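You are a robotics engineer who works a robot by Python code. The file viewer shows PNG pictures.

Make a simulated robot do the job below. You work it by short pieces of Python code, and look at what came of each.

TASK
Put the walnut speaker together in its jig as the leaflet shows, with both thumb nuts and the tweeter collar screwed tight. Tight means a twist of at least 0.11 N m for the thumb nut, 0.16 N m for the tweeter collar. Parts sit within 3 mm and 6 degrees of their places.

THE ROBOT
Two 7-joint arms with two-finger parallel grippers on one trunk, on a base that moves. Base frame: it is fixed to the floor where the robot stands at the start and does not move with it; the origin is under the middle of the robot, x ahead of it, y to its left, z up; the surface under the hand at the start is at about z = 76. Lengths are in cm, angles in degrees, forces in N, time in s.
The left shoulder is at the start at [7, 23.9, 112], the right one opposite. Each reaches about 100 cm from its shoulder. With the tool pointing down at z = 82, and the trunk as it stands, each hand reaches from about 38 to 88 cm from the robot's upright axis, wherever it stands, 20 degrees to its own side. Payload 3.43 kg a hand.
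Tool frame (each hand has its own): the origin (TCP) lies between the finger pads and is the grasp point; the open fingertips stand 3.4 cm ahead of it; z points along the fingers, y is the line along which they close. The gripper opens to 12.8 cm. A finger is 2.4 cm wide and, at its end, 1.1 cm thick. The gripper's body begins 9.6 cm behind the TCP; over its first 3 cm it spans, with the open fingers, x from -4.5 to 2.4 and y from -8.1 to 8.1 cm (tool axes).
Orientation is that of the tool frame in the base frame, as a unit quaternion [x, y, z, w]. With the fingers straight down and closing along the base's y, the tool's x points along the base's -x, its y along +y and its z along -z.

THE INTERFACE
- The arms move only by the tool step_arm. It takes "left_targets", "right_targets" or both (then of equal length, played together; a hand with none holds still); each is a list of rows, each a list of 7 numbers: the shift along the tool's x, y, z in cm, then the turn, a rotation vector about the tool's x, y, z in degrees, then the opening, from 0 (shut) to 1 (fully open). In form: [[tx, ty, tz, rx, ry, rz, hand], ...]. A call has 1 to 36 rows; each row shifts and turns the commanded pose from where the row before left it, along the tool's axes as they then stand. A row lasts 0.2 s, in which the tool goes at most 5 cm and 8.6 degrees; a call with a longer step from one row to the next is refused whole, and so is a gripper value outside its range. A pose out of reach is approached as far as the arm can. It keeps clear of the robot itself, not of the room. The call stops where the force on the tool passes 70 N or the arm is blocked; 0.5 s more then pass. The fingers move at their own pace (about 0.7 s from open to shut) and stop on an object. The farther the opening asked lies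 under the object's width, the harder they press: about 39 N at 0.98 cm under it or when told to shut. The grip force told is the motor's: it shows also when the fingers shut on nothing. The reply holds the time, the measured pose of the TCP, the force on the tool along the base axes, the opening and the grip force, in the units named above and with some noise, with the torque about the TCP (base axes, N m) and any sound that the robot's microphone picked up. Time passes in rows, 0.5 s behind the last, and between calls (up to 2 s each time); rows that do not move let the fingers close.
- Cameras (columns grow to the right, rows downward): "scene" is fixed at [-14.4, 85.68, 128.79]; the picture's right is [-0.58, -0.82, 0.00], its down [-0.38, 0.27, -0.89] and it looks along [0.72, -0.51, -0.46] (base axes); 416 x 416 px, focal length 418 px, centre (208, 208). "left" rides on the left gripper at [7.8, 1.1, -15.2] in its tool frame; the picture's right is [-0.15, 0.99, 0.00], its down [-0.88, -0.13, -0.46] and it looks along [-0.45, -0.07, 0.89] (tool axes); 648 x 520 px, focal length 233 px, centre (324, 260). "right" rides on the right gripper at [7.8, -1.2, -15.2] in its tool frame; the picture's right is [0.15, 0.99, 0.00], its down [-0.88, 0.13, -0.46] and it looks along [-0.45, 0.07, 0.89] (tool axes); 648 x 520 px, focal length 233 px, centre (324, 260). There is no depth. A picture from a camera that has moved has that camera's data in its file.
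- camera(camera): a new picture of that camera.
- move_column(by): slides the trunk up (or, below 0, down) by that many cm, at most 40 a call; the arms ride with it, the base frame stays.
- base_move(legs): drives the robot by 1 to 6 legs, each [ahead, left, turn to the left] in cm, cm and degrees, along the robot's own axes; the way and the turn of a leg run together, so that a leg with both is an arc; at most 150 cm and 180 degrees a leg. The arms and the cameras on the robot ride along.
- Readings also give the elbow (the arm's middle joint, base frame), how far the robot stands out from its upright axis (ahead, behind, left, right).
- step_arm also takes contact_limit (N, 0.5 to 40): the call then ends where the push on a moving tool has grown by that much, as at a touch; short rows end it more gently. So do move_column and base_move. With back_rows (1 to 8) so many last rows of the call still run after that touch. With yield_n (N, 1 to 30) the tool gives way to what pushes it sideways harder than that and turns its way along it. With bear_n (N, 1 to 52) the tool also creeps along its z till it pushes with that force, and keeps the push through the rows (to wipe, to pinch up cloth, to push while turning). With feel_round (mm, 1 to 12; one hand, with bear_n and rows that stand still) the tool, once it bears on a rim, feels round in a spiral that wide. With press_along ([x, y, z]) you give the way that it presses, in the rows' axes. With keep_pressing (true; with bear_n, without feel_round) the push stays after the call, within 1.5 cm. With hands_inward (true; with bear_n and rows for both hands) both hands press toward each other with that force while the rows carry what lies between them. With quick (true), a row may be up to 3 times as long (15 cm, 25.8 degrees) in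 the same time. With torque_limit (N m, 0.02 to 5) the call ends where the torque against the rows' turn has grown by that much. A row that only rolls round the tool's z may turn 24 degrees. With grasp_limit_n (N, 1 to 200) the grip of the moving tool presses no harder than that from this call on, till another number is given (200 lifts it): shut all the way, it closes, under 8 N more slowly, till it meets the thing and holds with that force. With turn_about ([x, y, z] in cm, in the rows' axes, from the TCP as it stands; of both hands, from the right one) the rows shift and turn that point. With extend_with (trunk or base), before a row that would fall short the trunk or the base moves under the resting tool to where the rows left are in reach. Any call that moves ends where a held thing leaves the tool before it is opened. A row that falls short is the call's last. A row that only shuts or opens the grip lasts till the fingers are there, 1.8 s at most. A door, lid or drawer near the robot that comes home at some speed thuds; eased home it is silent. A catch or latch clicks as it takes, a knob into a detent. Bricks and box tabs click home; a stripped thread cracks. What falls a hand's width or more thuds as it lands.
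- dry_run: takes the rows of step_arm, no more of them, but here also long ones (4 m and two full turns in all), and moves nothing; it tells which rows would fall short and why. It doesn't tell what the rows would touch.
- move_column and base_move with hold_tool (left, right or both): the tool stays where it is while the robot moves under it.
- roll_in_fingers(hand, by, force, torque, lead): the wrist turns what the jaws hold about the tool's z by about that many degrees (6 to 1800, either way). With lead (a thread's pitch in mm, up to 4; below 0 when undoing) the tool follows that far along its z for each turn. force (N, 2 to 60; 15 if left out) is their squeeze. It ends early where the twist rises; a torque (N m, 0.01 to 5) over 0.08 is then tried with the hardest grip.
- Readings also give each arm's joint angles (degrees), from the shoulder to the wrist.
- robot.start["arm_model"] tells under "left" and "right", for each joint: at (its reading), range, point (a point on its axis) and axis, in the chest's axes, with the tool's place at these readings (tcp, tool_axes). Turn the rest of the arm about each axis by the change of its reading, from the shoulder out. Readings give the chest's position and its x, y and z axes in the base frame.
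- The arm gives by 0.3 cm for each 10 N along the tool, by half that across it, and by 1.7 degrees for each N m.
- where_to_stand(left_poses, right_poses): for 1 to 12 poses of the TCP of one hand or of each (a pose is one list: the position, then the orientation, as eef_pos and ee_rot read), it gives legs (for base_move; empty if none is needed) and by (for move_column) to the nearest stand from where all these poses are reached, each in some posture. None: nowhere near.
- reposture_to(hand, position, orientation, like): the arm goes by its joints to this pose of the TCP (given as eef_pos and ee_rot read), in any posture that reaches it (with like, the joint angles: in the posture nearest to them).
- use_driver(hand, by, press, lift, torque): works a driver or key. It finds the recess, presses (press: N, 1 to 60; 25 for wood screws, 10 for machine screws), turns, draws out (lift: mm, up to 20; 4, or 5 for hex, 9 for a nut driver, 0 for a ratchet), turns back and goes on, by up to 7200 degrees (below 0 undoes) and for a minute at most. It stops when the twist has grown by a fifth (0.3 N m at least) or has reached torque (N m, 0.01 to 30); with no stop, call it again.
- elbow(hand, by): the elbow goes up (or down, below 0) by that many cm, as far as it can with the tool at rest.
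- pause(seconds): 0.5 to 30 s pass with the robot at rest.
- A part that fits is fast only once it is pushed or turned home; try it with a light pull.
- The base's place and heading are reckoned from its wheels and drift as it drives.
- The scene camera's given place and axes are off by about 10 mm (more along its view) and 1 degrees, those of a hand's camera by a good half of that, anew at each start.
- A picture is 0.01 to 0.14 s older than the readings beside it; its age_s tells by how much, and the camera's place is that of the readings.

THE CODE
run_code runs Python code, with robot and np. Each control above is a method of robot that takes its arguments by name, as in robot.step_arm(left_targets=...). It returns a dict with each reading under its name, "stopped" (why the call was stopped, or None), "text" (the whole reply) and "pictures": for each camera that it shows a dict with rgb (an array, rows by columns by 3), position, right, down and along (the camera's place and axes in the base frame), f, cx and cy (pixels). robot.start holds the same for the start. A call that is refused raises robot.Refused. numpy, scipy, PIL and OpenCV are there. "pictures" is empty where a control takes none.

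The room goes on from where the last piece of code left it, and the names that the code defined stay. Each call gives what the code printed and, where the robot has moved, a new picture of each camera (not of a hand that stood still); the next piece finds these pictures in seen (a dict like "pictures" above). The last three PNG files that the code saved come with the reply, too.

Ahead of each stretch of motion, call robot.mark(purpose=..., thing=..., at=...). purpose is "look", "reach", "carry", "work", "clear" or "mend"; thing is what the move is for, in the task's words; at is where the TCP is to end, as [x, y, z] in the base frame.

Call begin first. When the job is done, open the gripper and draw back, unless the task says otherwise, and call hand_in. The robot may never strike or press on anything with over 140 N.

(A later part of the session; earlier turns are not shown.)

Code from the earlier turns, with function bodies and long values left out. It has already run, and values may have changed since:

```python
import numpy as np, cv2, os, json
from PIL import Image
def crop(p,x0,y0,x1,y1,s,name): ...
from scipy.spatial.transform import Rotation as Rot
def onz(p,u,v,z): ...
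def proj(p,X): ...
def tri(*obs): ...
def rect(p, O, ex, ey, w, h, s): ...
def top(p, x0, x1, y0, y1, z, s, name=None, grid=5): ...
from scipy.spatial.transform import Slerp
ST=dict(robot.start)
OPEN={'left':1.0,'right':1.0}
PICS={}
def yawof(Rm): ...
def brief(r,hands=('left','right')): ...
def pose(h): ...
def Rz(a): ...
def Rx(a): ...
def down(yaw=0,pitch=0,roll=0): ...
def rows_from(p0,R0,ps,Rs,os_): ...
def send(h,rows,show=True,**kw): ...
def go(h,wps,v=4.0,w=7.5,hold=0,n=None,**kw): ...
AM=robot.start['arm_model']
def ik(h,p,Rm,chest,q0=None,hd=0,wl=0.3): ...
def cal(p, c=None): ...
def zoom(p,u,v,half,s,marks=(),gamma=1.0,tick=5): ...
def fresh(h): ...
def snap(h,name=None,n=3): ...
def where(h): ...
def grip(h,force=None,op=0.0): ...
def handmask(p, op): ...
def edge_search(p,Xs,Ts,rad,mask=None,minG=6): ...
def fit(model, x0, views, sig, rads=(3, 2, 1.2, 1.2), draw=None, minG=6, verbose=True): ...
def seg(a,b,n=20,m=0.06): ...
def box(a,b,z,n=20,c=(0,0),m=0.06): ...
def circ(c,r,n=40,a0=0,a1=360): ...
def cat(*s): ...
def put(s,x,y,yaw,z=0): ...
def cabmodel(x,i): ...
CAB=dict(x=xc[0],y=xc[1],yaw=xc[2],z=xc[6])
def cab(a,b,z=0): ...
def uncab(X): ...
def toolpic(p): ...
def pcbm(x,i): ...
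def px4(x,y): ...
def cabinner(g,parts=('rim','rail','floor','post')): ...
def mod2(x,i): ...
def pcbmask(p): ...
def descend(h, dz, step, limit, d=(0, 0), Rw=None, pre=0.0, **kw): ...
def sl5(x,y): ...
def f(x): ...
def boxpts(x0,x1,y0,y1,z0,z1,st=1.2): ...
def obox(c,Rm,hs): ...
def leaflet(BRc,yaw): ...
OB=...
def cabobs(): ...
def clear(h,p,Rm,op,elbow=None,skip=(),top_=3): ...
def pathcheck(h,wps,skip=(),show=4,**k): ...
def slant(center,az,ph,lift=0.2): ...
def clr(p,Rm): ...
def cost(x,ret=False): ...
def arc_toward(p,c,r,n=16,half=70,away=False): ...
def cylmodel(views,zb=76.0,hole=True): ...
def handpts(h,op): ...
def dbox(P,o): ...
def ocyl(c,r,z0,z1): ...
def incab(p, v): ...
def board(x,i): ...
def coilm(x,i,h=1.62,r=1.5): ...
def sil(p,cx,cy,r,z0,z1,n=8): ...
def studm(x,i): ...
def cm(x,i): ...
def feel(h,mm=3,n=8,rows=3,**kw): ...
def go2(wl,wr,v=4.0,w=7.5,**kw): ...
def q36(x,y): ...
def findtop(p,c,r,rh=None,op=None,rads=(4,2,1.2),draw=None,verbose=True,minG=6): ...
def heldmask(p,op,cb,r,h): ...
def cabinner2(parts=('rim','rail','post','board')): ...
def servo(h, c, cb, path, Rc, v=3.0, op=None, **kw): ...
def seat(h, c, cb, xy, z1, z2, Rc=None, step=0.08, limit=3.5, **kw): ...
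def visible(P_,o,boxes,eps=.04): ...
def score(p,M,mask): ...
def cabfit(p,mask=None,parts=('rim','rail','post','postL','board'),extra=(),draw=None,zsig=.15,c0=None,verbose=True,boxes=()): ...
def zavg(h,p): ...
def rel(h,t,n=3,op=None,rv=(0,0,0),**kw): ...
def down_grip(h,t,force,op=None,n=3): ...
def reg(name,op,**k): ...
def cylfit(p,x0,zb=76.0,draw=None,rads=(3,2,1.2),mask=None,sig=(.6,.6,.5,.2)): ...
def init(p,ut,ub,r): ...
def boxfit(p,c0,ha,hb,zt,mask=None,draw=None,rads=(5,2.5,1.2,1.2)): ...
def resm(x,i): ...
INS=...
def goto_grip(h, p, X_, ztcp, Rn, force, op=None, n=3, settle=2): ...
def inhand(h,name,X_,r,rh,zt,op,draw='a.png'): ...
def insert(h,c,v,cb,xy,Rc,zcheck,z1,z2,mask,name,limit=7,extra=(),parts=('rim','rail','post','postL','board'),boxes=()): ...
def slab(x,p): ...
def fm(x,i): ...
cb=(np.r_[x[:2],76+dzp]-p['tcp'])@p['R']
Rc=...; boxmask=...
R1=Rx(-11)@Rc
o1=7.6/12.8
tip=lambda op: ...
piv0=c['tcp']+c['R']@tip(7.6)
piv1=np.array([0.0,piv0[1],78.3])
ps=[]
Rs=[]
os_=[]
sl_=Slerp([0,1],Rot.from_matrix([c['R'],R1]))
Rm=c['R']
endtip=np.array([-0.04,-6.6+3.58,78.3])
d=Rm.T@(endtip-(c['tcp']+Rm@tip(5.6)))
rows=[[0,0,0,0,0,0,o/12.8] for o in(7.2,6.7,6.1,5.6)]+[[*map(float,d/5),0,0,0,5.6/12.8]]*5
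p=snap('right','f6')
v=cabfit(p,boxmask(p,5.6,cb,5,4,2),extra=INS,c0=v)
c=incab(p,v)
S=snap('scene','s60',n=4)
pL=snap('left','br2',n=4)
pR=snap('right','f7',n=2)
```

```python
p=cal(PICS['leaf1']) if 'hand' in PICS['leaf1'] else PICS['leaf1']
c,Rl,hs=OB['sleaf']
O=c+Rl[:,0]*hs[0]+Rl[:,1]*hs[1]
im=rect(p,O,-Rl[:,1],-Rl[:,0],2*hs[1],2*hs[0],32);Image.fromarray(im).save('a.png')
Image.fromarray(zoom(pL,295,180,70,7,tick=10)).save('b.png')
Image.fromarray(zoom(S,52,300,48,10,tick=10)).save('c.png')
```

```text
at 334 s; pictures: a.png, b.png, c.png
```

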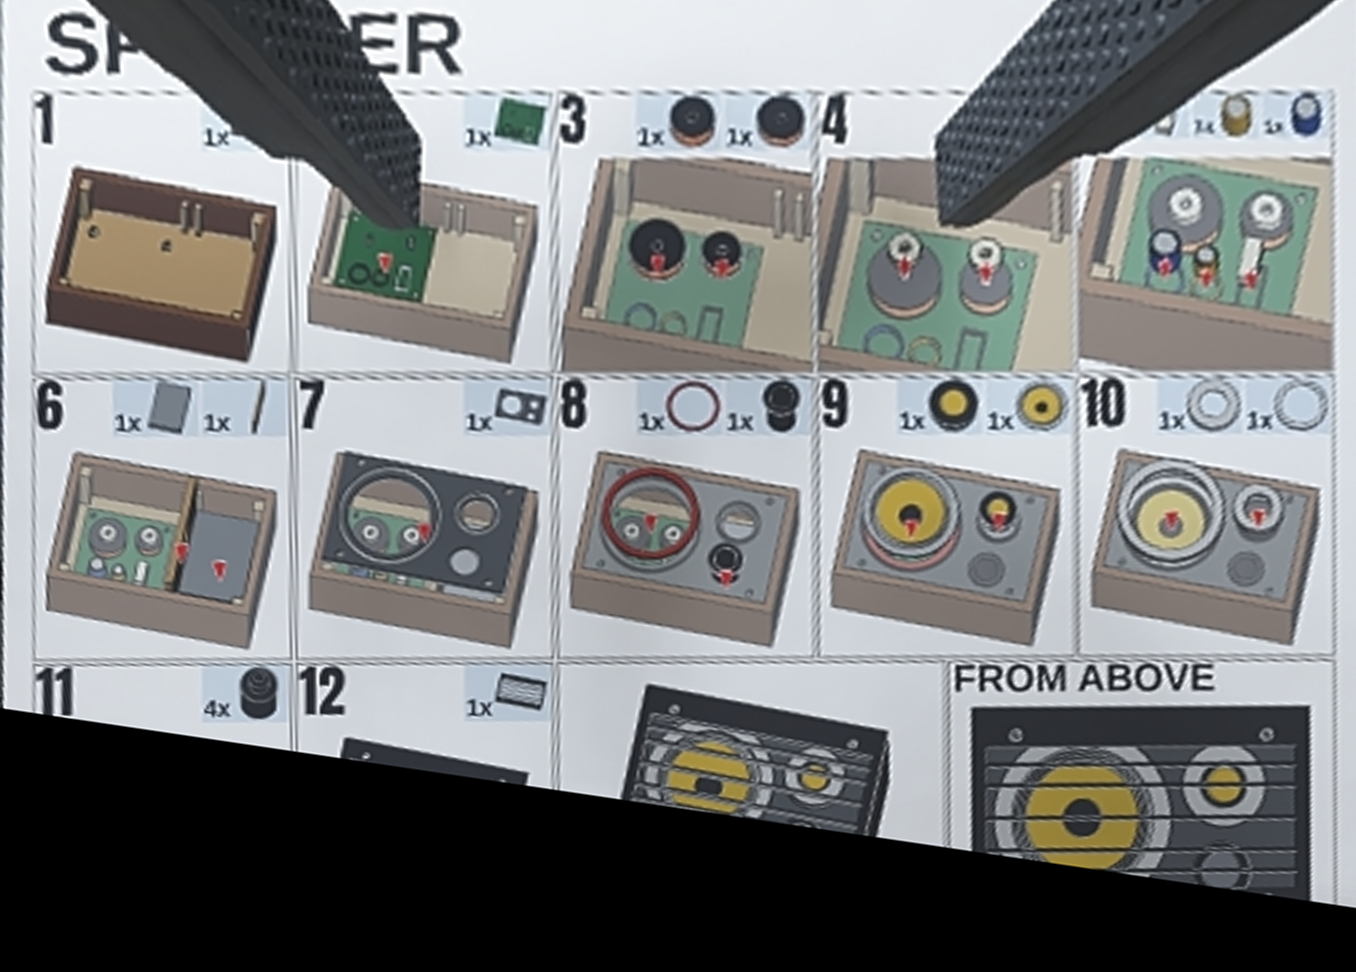

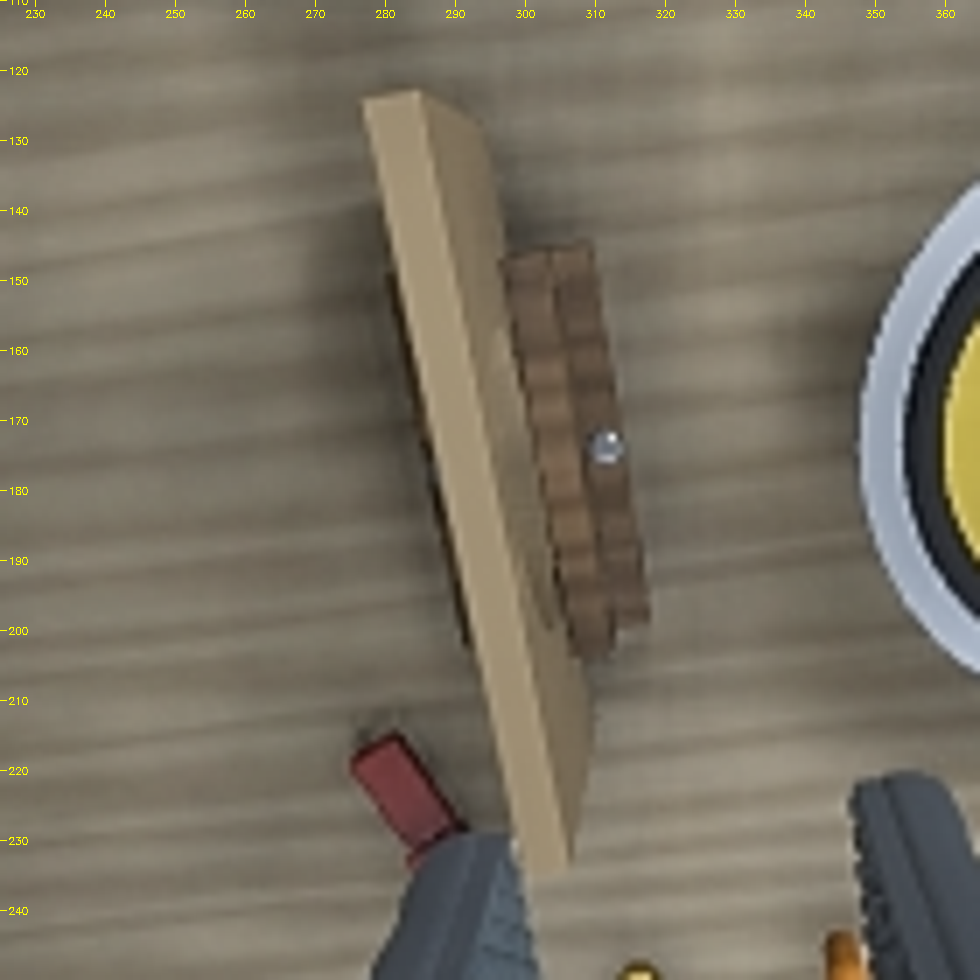

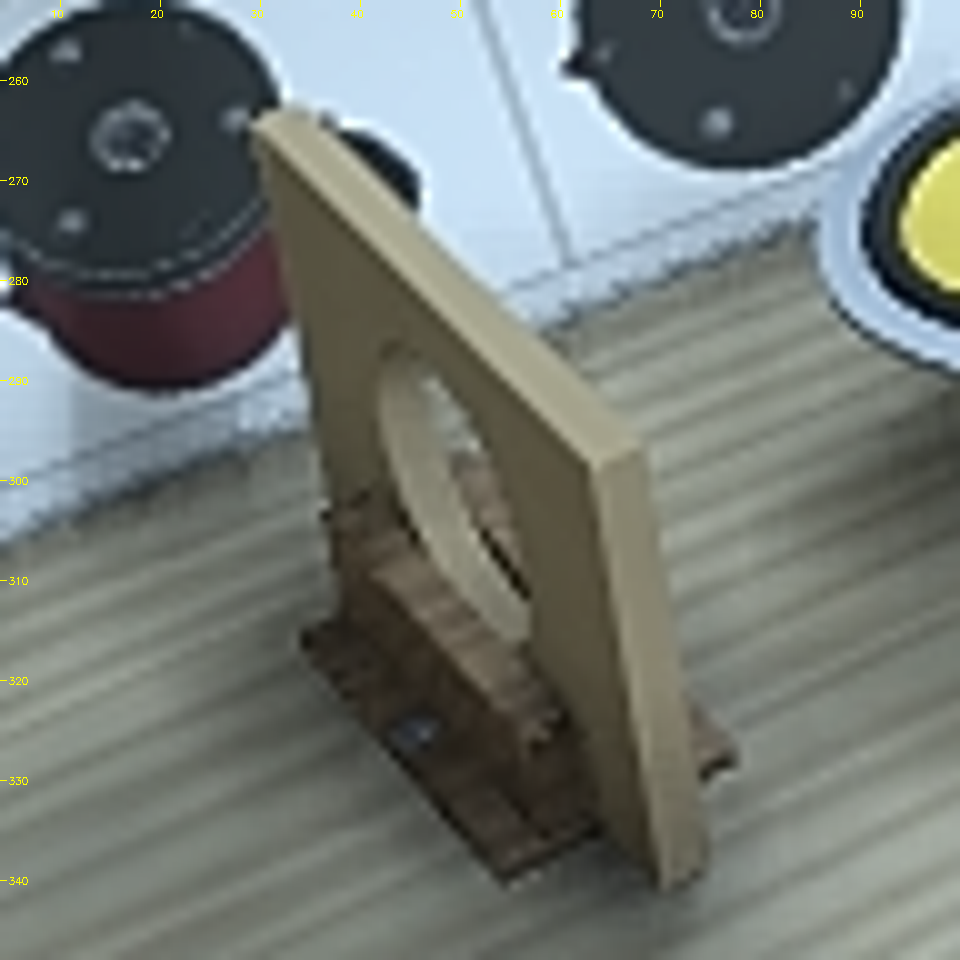

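```python
obs=[((276.7,124),(29.3,264.5)),((284.9,122.7),(33.3,263)),((299.5,236),(63.3,298.7)),((306.8,234.3),(68,296.7))]
for a,b in obs: print(tri((pL,*a),(S,*b)))
for z in (84.4,84.8,85.2):
    P_=[onz(pL,*a,z) for a,b in obs];print(z,np.round(P_,2).tolist(),np.linalg.norm(P_[0]-P_[2]),np.linalg.norm(P_[0]-P_[1]))
for z in (76,76.3): 
    A,B=onz(pL,293.5,128.5,z),onz(pL,310,210,z);print(z,A,B,np.linalg.norm(A-B))
print(onz(S,70.2,341.3,76),onz(S,74.5,339.5,76),onz(S,54.5,340.3,76),onz(S,34.2,316.5,76))
def brm(x,i):
    L,t,zt,zb=x[3:7]
    return put(cat(seg((L,t,zt),(-L,t,zt),20),seg((L,-t,zt),(-L,-t,zt),20),seg((L,t,zt),(L,-t,zt),4,.25),seg((-L,t,zt),(-L,-t,zt),4,.25),seg((L,-t,zt),(L,-t,zb),8,.15),seg((-L,-t,zt),(-L,-t,zb),8,.15),seg((L,-t,zb),(L-2,-t,zb),4,.15),seg((-L,-t,zb),(-L+1.0,-t,zb),3,.15)),*x[:3])
P_=np.array([onz(pL,*a,84.8) for a,b in obs]);c0=P_.mean(0)
xb=fit(brm,[c0[0],c0[1],7.6,6.42,.45,84.8,76.1],[(pL,handmask(pL,4.0))],[.5,.5,2,.03,.1,.6,.5],draw='a.png',minG=3)
```

```text
(array([55.54, 75.1 , 83.95]), [array([-8.2, -2.3]), array([ 5.4, -0.3])])
(array([55.67, 74.26, 83.91]), [array([-9. , -2.4]), array([ 5.9, -0.5])])
(array([42.19, 73.28, 84.38]), [array([-6.1, -1.1]), array([ 5.4, -1.2])])
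(array([42.4 , 72.37, 84.27]), [array([-6.7, -1.3]), array([ 5.9, -1.5])])
84.4 [[55.28, 74.12, 84.4], [55.39, 73.2, 84.4], [42.02, 72.46, 84.4], [42.25, 71.45, 84.4]] 13.358456753653407 0.927687485892016
84.8 [[55.25, 74.06, 84.8], [55.36, 73.15, 84.8], [42.17, 72.41, 84.8], [42.4, 71.42, 84.8]] 13.17946404896054 0.9152572108032249
85.2 [[55.22, 73.99, 85.2], [55.33, 73.09, 85.2], [42.32, 72.36, 85.2], [42.55, 71.38, 85.2]] 13.000471344267666 0.9028269357144479
76 [55.24751555 73.23144915 76.        ] [43.41785164 71.39841193 76.        ] 11.970838474157569
76.3 [55.23186477 73.19797851 76.3       ] [43.49497643 71.37931711 76.3       ] 11.876955722002867
[41.57211899 74.54574682 76.        ] [41.5528835  73.81099408 76.        ] [43.33258286 76.63815263 76.        ] [51.29025986 77.82912332 76.        ]
fit [48.878, 72.716, 7.601, 6.425, 0.448, 85.145, 76.165] n 66 med|e| 0.06
at 334 s; pictures: a.png
```

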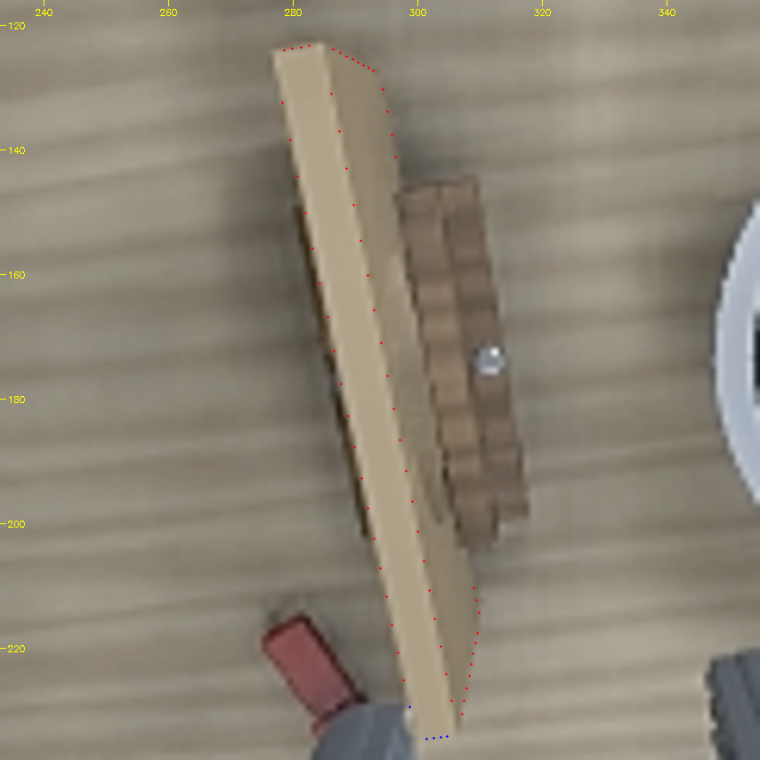

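```python
print(AM['right']['range'],ST['right_joint angles'],ST['left_joint angles'])
p0,R0=fresh('right')
eb=Rz(CAB['yaw'])@np.array([0,1.,0])
w=[(p0+eb*0.35+[0,0,0.5],R0,None),(p0+eb*0.2+[0,0,5],down(-172.4,roll=-5),None),(p0+[0.3,-1,13],down(-168),None)]
print(R0[:,2],down(-172.4,roll=-5)[:,2],down(-172.4,roll=5)[:,2])
for yaw in(-103,-68):
    print(yaw,ik('right',[72,-19,92],down(yaw),np.array(ST['chest position'])-[0,0,.7],hd=22.2,wl=.02))
for yaw in(-13,22):
    print(yaw,ik('right',cab(0,-2,92),down(yaw),np.array(ST['chest position'])-[0,0,.7],hd=22.2,wl=.02))
```

```text
[[-66.0, 170.0], [-23.0, 147.0], [-147.0, 147.0], [2.0, 144.0], [-164.0, 164.0], [-115.0, 115.0], [-172.0, 172.0]] [89.2, -0.4, -99.0, 93.5, -88.0, 91.8, 108.3] [109.9, 57.7, -104.3, 80.9, -80.4, 94.3, 7.3]
[ 0.02543988 -0.19336594 -0.98079683] [-0.0115269   0.08639013 -0.9961947 ] [ 0.0115269  -0.08639013 -0.9961947 ]
-103 (array([102.,  66., -99., 107., -85.,  90., -15.]), 0.0, array([ 54., -47., 115.]))
-68 (array([102.,  66., -99., 107., -85.,  90., -50.]), 0.0, array([ 54., -47., 115.]))
-13 (array([ 104.,    2., -100.,   96.,  -77.,   79.,  -53.]), 0.0, array([ 59.,  -2., 121.]))
22 (array([ 149.,  -23., -147.,  120.,   47.,    7.,  172.]), 10.59, array([ 34.,   6., 143.]))
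at 334 s; pictures: none, as the robot has not moved
```

```python
robot.mark(purpose='clear',thing='foam',at=[49.0,24.0,95.0])
w=[(p0+eb*0.35+[0,0,0.5],R0,None),(p0+eb*0.2+[0,0,5],down(-172.4,roll=5),None),(np.array([49.0,24.0,95.0]),down(-166),None)]
r=go('right',w,v=3.5)
p=snap('right','f8');v=cabfit(p,handmask(p,5.6),draw='a.png');c=incab(p,v)
top(c,-9,9,-13,13,79.0,36,'b.png',grid=2)
OB['brace']=(np.array([48.85,72.72,80.6]),Rz(7.6),np.array([6.5,.5,4.6]))
wr=[([60,3,97],down(-134),None),([71,-18,92],down(-103),5.5)]
pathcheck('right',wr)
wl=[([48.85,72.72,91.0],down(187.6),3.2)]
pathcheck('left',wl)
```

```text
t 336.7 stopped: None
  right [49.26, 24.28, 94.8] yaw -165.9 z [-0.     0.002 -1.   ] F [0.6, -0.4, -0.4] T [0.01, 0.0, -0.01] open 5.58 grip 0.8 q [97.2, 9.1, -87.7, 104.4, -82.6, 91.4, 103.5]
fit [47.81, 31.05, 7.417, -0.023] n 337 med|e| 0.15
13 rows; ik 0 [102.  66. -99. 109. -85.  90. -12.] every row is in reach
    ((5.0, 'fing', 'cR'), 0, [50.0, 23.0, 95.0])
    ((5.8, 'fing', 'cR'), 1, [51.0, 20.0, 96.0])
    ((6.2, 'fing', 'cR'), 2, [53.0, 16.0, 96.0])
    ((7.7, 'fing', 'cR'), 3, [55.0, 12.0, 97.0])
4 rows; ik 0 [  99.   54. -101.   69.  -84.   89.    0.] every row is in reach
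    ((2.6, 'fing', 'brace'), 3, [49.0, 73.0, 91.0])
    ((3.8, 'fing', 'brace'), 2, [48.0, 72.0, 92.0])
    ((6.4, 'fing', 'brace'), 1, [48.0, 71.0, 95.0])
    ((9.0, 'fing', 'brace'), 0, [47.0, 70.0, 98.0])
at 337 s; pictures: scene, right, a.png, b.png
```

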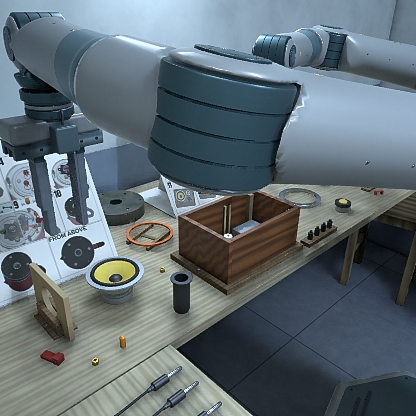

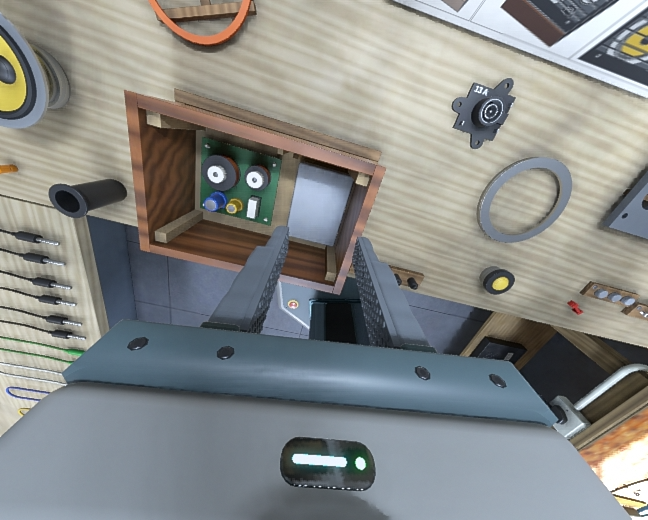

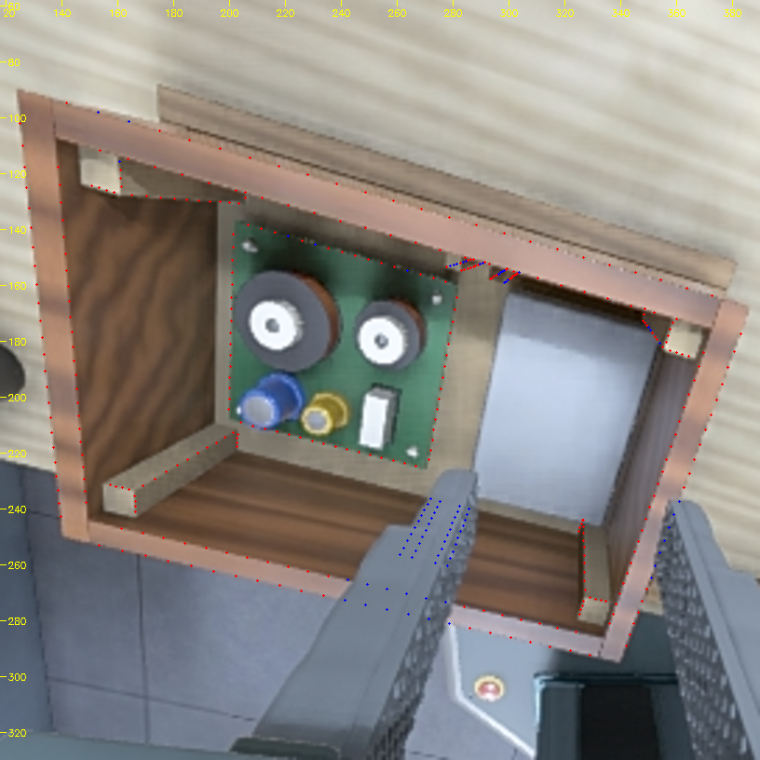

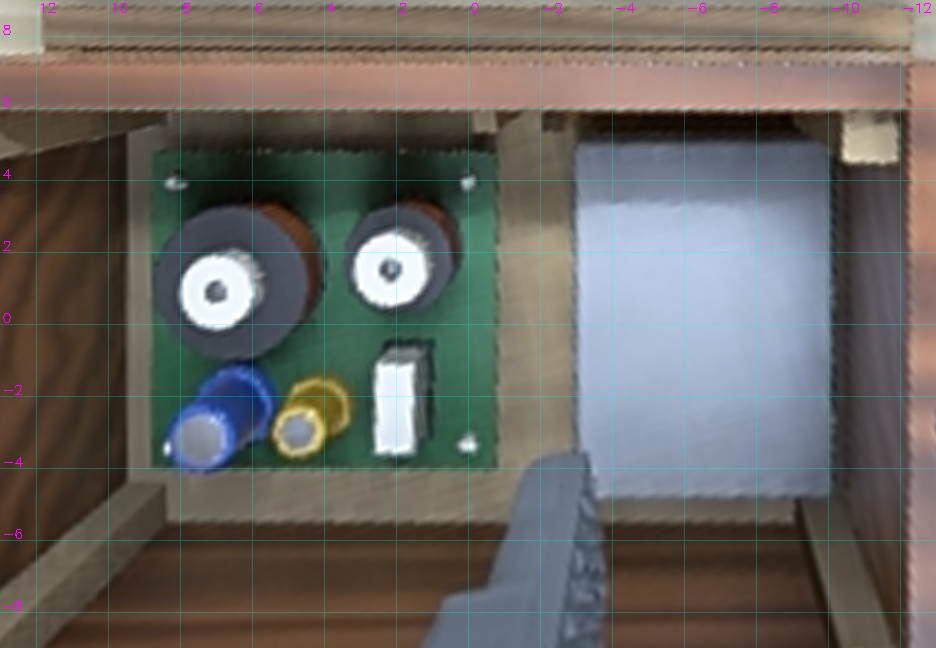

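```python
robot.mark(purpose='reach',thing='brace',at=[48.85,72.72,90.5])
wl=[([48.85,72.72,90.5],down(187.6),3.2)]
r=go2(wl,wr);brief(r,('left','right'))
pL=snap('left','br3',n=4);pR=snap('right','ba0',n=4)
def brtop(x,i):
    L,t,zt=x[3:6]
    return put(cat(seg((L,t,zt),(-L,t,zt),30),seg((L,-t,zt),(-L,-t,zt),30),seg((L,t,zt),(L,-t,zt),6,.25),seg((-L,t,zt),(-L,-t,zt),6,.25)),*x[:3])
crop(pL,200,20,450,340,3.2,'a.png');crop(pR,0,0,648,400,2,'b.png')
```

```text
t 340.6 stopped: None
  left [48.68, 72.7, 90.52] yaw -172.3 z [-0.006 -0.    -1.   ] F [0.3, 0.3, 0.1] T [-0.01, 0.01, -0.02] open 3.25 grip 0.1 q [100.6, 54.3, -105.3, 70.2, -82.0, 85.9, 0.3]
  right [70.98, -17.85, 92.14] yaw -102.9 z [ 0.007 -0.002 -1.   ] F [0.2, 0.7, 0.8] T [-0.01, 0.0, 0.04] open 5.58 grip 0.0 q [89.7, 65.6, -83.6, 109.8, -88.5, 95.5, -10.7]
t 340.6 stopped: None
  left [48.68, 72.7, 90.52] yaw -172.3 z [-0.006 -0.    -1.   ] F [0.3, 0.3, 0.1] T [-0.01, 0.01, -0.02] open 3.25 grip 0.1 q [100.6, 54.3, -105.3, 70.2, -82.0, 85.9, 0.3]
  right [70.98, -17.85, 92.14] yaw -102.9 z [ 0.007 -0.002 -1.   ] F [0.2, 0.7, 0.8] T [-0.01, 0.0, 0.04] open 5.58 grip 0.0 q [89.7, 65.6, -83.6, 109.8, -88.5, 95.5, -10.7]
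at 341 s; pictures: scene, right, left, a.png, b.png
```

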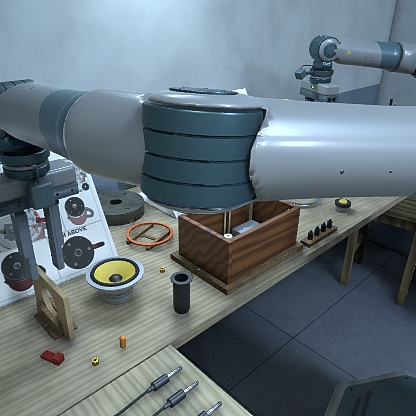

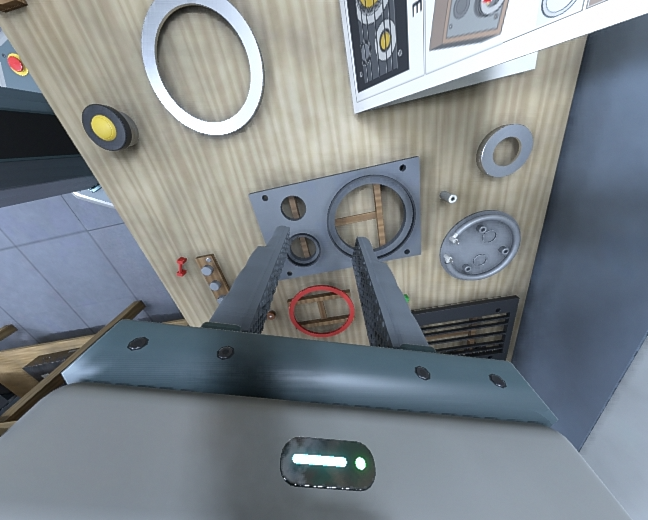

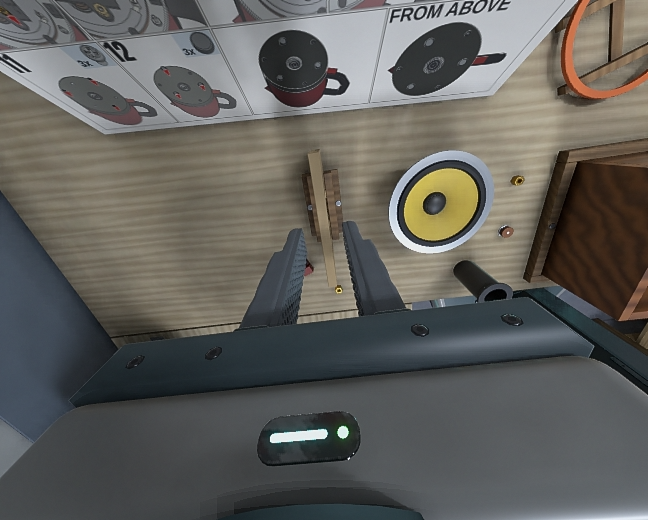

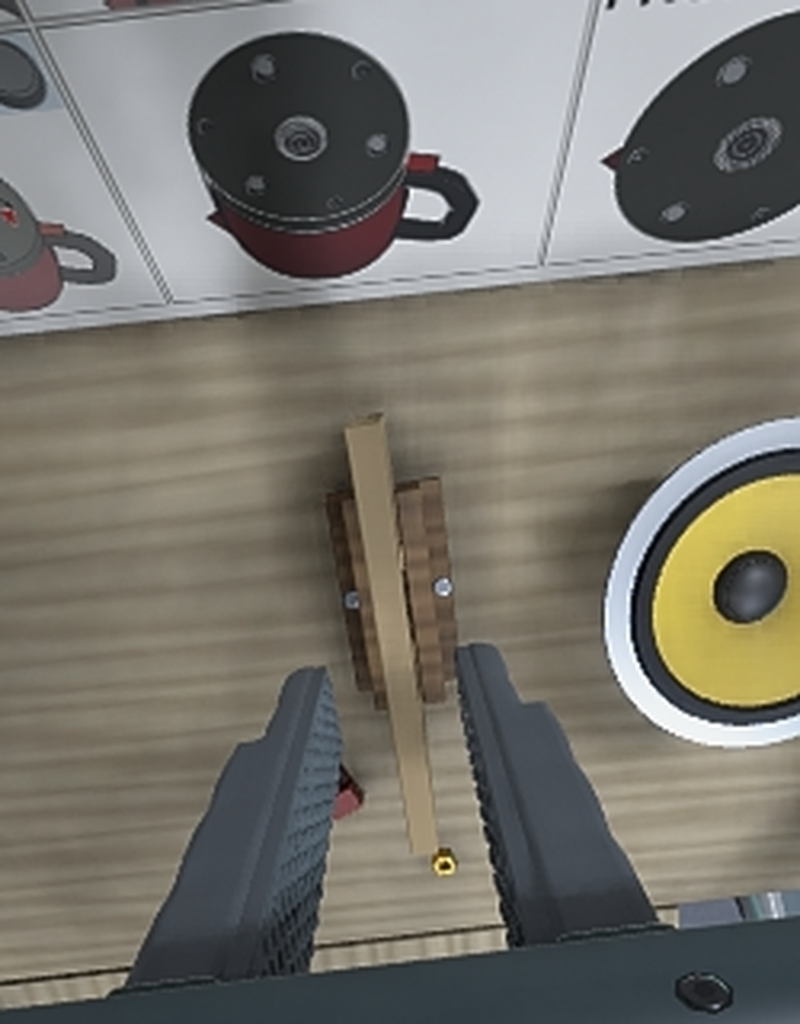

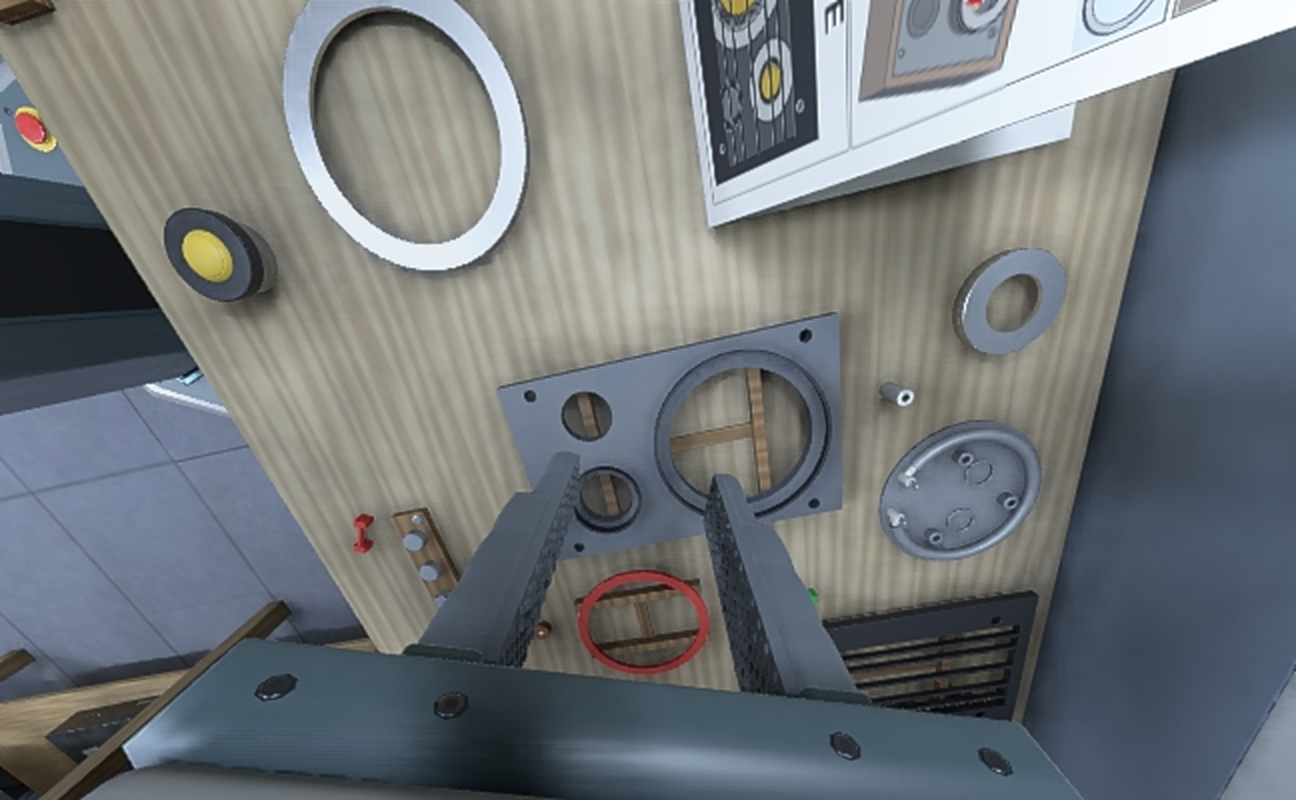

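```python
p2=cal(PICS['br2']);p3=cal(PICS['br3'])
def m2(x,i):
    y=x[:6].copy()
    if i==0: y[:2]+=x[6:8]
    return brtop(y,i)
hm2=handmask(p2,4.0);hm3=handmask(p3,3.25)
x3=fit(brtop,[48.85,72.72,7.6,6.45,.45,85.2],[(p3,hm3)],[.5,.5,2,.3,.1,.001],minG=3,rads=(3,2,1.2),draw='a.png')
xb=fit(m2,[*x3[:6],0,0],[(p2,hm2),(p3,hm3)],[.5,.5,2,.3,.1,.6,.3,.3],draw='b.png',minG=3,rads=(2.5,1.5,1.2))
for z in(85.0,85.2,85.4):
    A=onz(p3,314.1,151.7,z);B=onz(p3,332.3,286.6,z);print(z,A,B,np.linalg.norm(A-B))
Image.fromarray(np.hstack([zoom(p3,315,155,14,16),zoom(p3,333,282,14,16)])).save('c.png')
```

```text
fit [48.814, 72.556, 7.791, 6.458, 0.468, 85.2] n 69 med|e| 0.15
fit [48.512, 72.569, 7.635, 6.732, 0.469, 84.345, 0.122, 0.233] n 138 med|e| 0.11
85.0 [55.31759681 73.37196996 85.        ] [42.35766331 71.85427618 85.        ] 13.048496884276142
85.2 [55.32362566 73.36528181 85.2       ] [42.48888636 71.8622491  85.2       ] 12.922447139623186
85.4 [55.3296545  73.35859366 85.4       ] [42.62010942 71.87022202 85.4       ] 12.796397394970231
at 341 s; pictures: a.png, b.png, c.png
```

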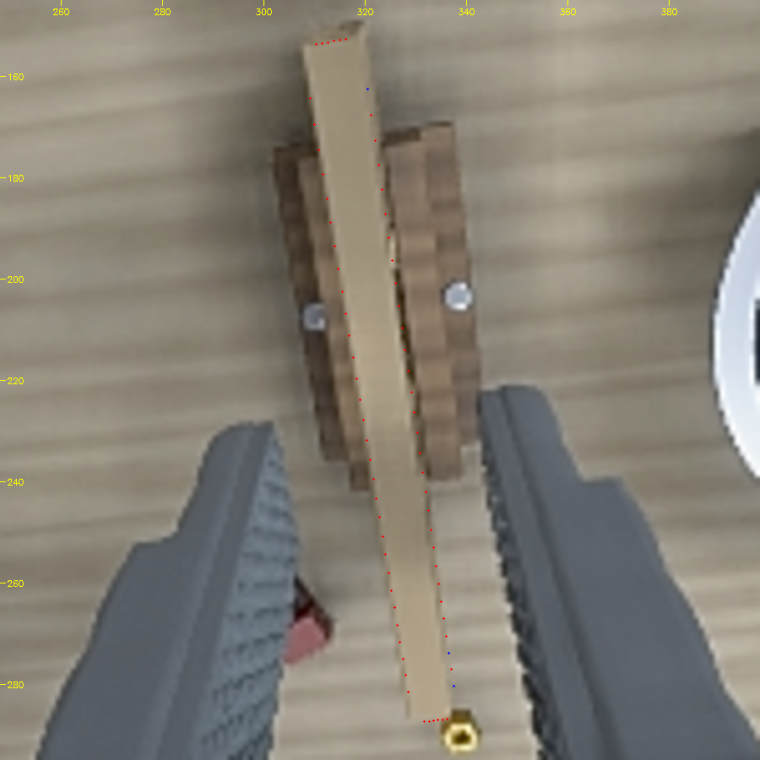

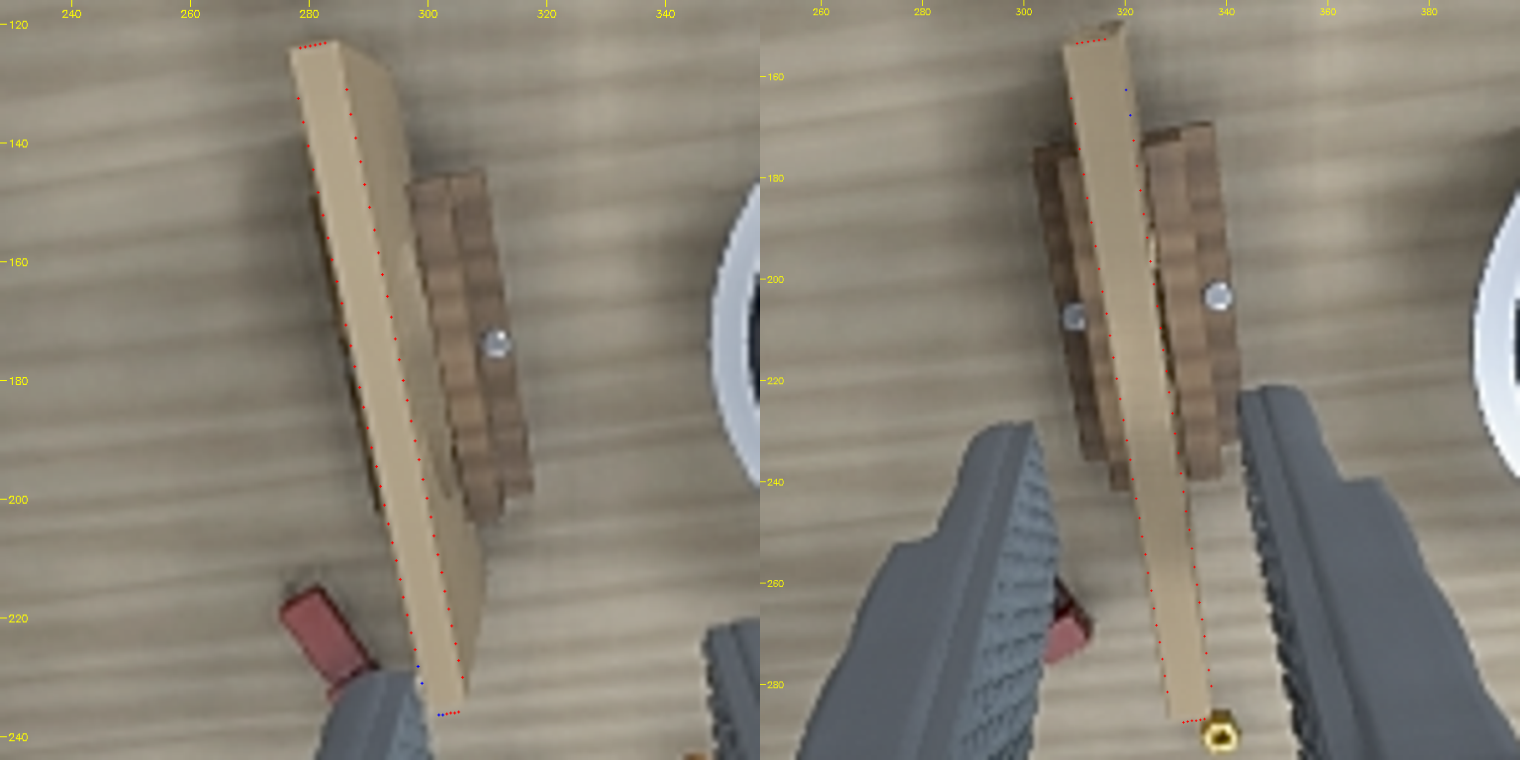

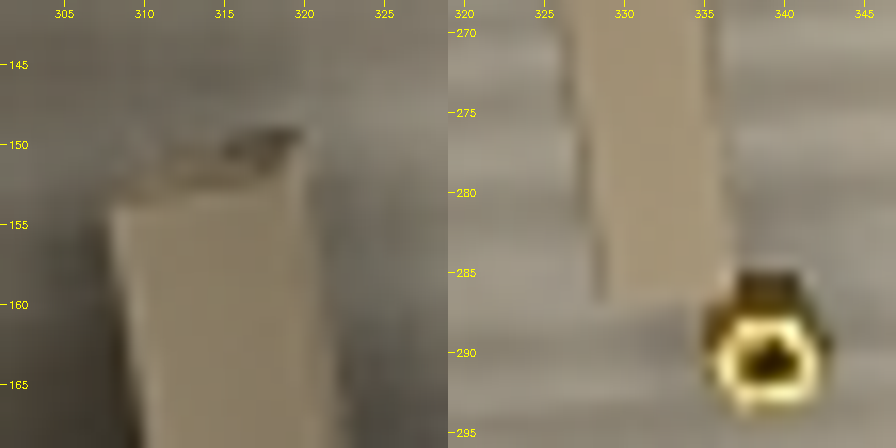

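```python
robot.mark(purpose='reach',thing='brace',at=[48.85,72.57,86.0])
r=goto_grip('left',p3,[48.84,72.56],86.0,down(187.65),30,op=2.6,n=4)
p4=snap('left','br4',n=4);print(p4['tcp'])
x4=fit(brtop,[48.85,72.57,7.6,6.44,.45,85.2],[(p4,handmask(p4,0.85))],[.5,.5,2,.001,.1,.5],minG=3,rads=(3,2,1.2),draw='a.png')
crop(p4,200,120,450,370,3.6,'b.png')
```

```text
t 343.2 stopped: None
  left [48.9, 72.57, 86.27] yaw -172.7 z [ 0.002  0.004 -1.   ] F [-1.3, 1.4, -0.8] T [0.13, 0.08, 0.05] open 0.82 grip 28.3 q [96.5, 54.3, -105.4, 70.6, -83.3, 81.4, 0.5]
[48.8359988  72.42429902 86.07962508]
fit [48.845, 72.393, 7.019, 6.44, 0.481, 85.214] n 30 med|e| 0.18
at 343 s; pictures: scene, left, a.png, b.png
```

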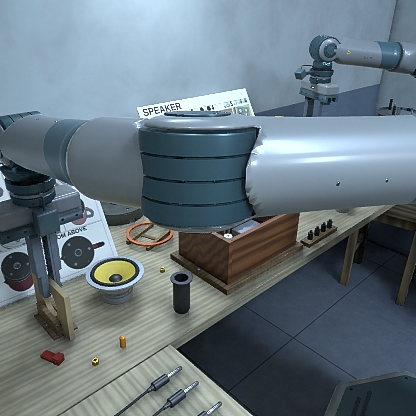

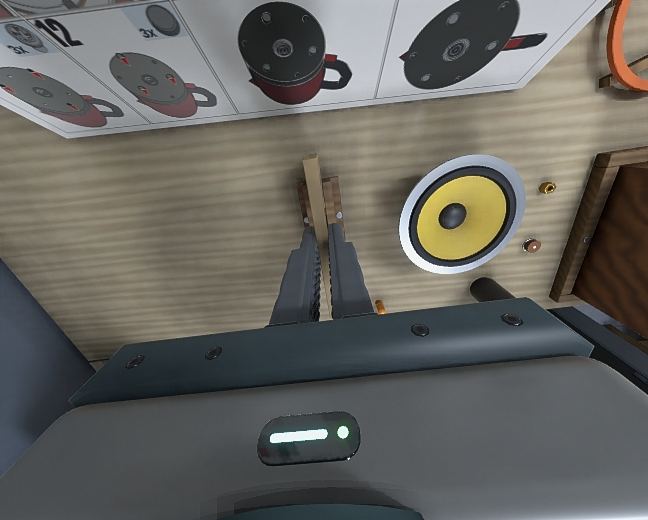

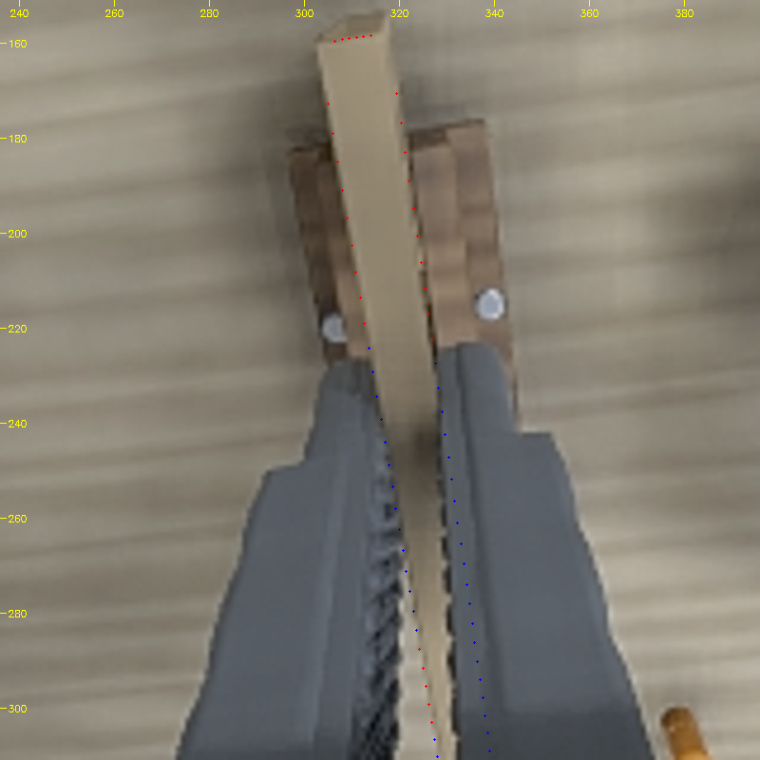

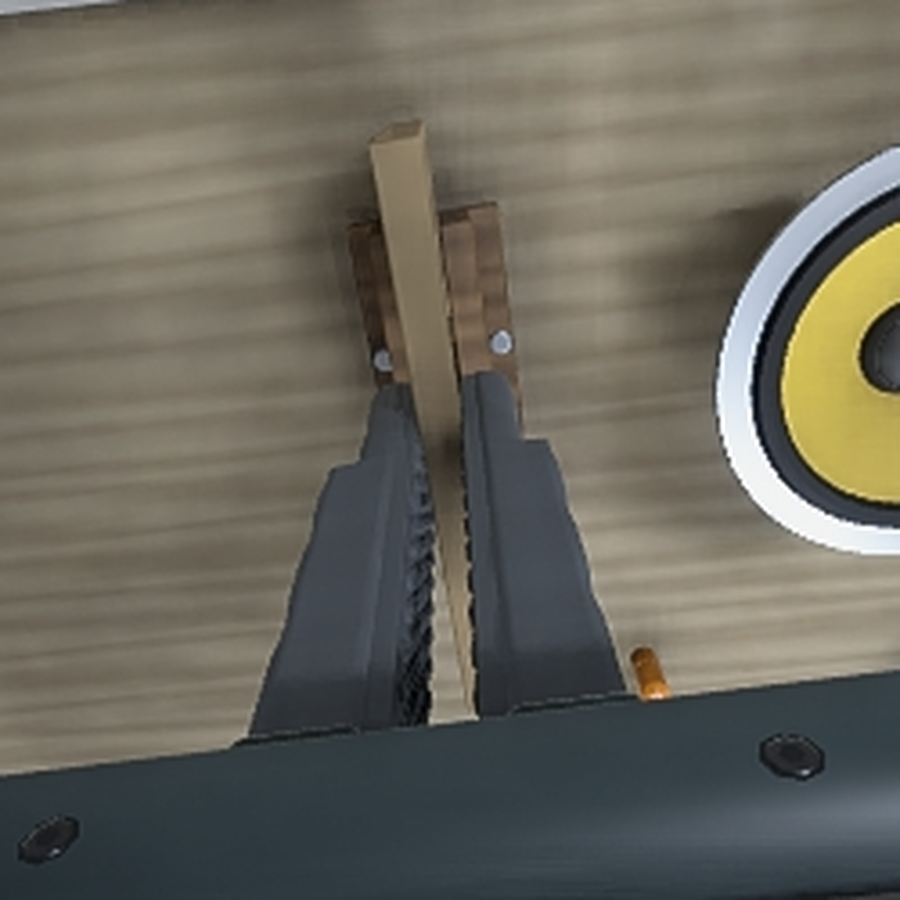

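```python
T=cab(0,-2.2,98.0)
robot.mark(purpose='carry',thing='brace',at=cab(0,-2.2,86.6).round(1).tolist())
p0,R0=pose('left')
w=[(p0+[0,0,3.5],R0,None),(p0+[0,-2.5,9.5],R0,None),([48.4,54,100.0],down(187.5),None),(T+[0,4,1.3],down(187.45),None),(T,down(187.45),None)]
pathcheck('left',w,skip=('brace',))
r=go('left',w,v=4)
p5=snap('left','br5',n=4);print(p5['tcp'])
crop(p5,130,40,520,340,3,'a.png')
```

```text
15 rows; ik 0 [ 112.   32. -102.  116.  -73.   82.   66.] every row is in reach
    ((6.1, 'fing', 'woofer'), 0, [49.0, 72.0, 87.0])
    ((7.4, 'fing', 'woofer'), 1, [49.0, 72.0, 90.0])
    ((9.4, 'fing', 'cF'), 14, [48.0, 29.0, 98.0])
    ((9.5, 'fing', 'cL'), 10, [48.0, 41.0, 100.0])
t 347.4 stopped: None
  left [48.45, 29.14, 98.28] yaw -172.2 z [ 0.002 -0.004 -1.   ] F [-0.5, 0.6, -0.9] T [0.03, 0.0, 0.01] open 0.82 grip 27.3 q [110.5, 32.6, -99.7, 116.3, -74.1, 83.6, 67.1]
[48.39205661 29.04337844 98.26618093]
at 347 s; pictures: scene, left, a.png
```

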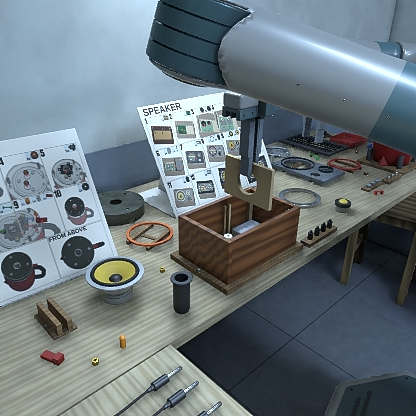

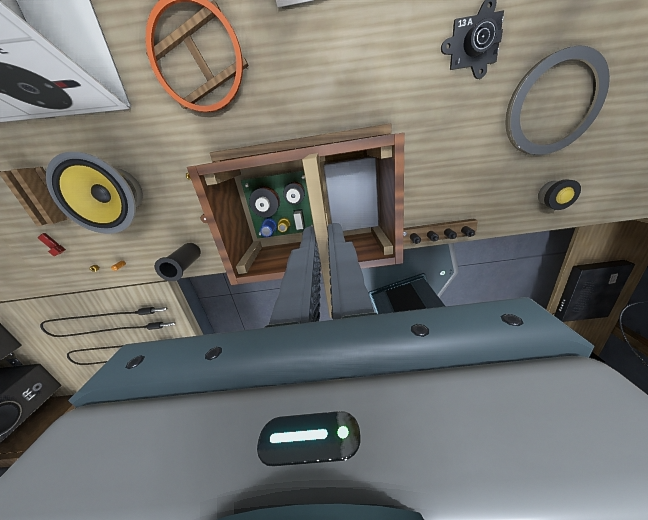

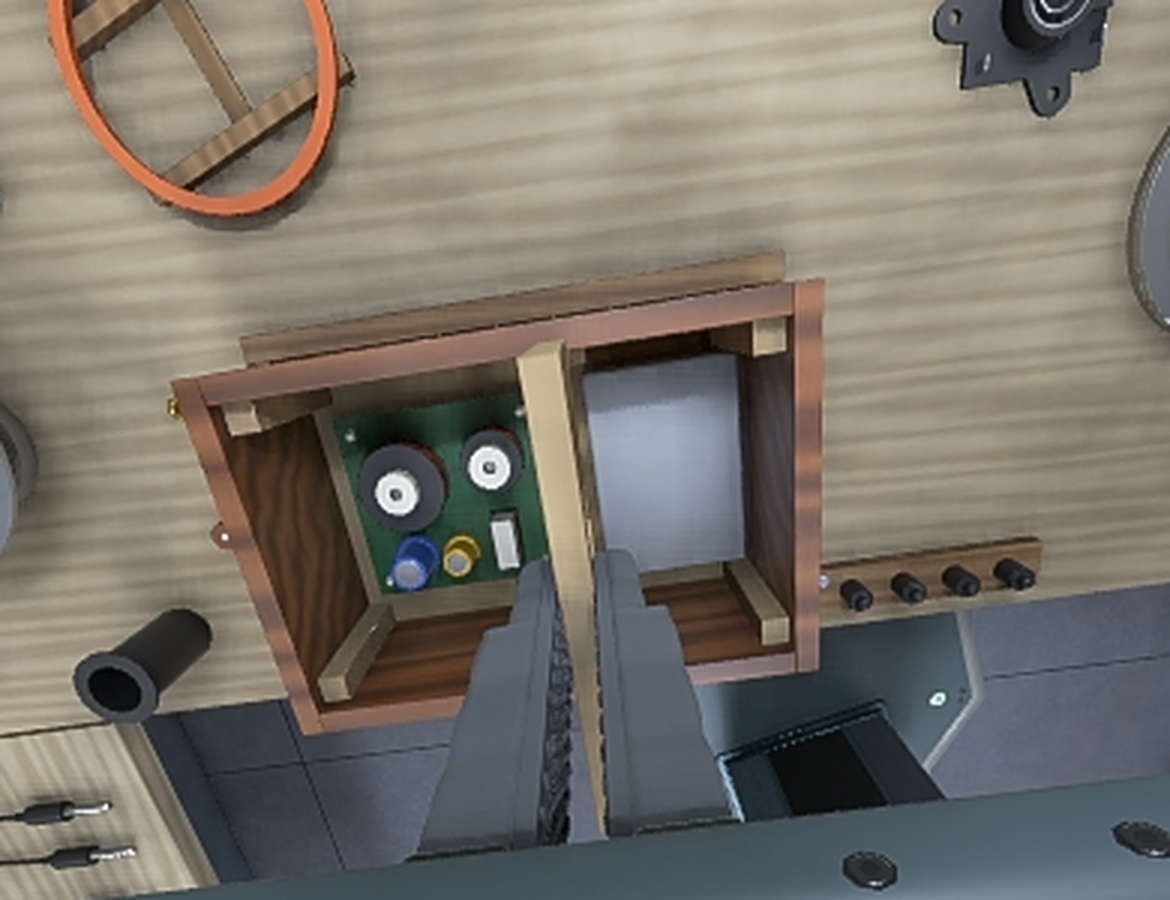

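```python
def toolpic(p):
    q=dict(p);Rt=p['R'].T;q['position']=Rt@(p['position']-p['tcp'])
    for k in('right','down','along'): q[k]=Rt@p[k]
    return q
bm=boxmask(p5,0.85,[0,0,9.7],6.45,.5,8.9)
v=cabfit(p5,bm,draw='a.png');c=incab(p5,v);print(c['tcp'],c['R'][:,2],yawof(c['R']))
t5=toolpic(p5)
# held brace in the tool frame: top at z=0.87, bottom at 9.67
def brt(x,i):
    xf,y0,yaw,t,zt,pit,rol=x
    Rm=Rz(yaw)@Rot.from_rotvec(np.radians([rol,pit,0])).as_matrix()
    S_=cat(seg((0,t,0),(-6,t,0),16),seg((0,-t,0),(-6,-t,0),16),seg((0,t,0),(0,-t,0),6,.2),seg((0,t,8.8),(0,-t,8.8),4,.3),seg((0,-t,0),(0,-t,8.8),4,.25))
    return S_[0]@Rm.T+[xf,y0,zt],S_[1]@Rm.T
xt=fit(brt,[6.44,0,0,.45,.87,0,0],[(t5,handmask(p5,.85))],[.3,.3,1,.05,.01,1,1],minG=3,rads=(2,1.2,1),draw='b.png')
Image.fromarray(zoom(p5,313,160,20,22,marks=[proj(t5,np.array([6.44,s*.45,z])) for s in(1,-1) for z in(.87,9.67)])).save('c.png')
```

```text
fit [47.7, 31.149, 7.427, 0.065] n 300 med|e| 0.14
[ 0.41459982 -2.17701525 98.2016582 ] [ 0.00213077 -0.0027057  -0.99999407] -179.69702612357264
fit [6.473, 0.006, 0.026, 0.452, 0.87, -0.082, 0.044] n 38 med|e| 0.08
at 347 s; pictures: a.png, b.png, c.png
```

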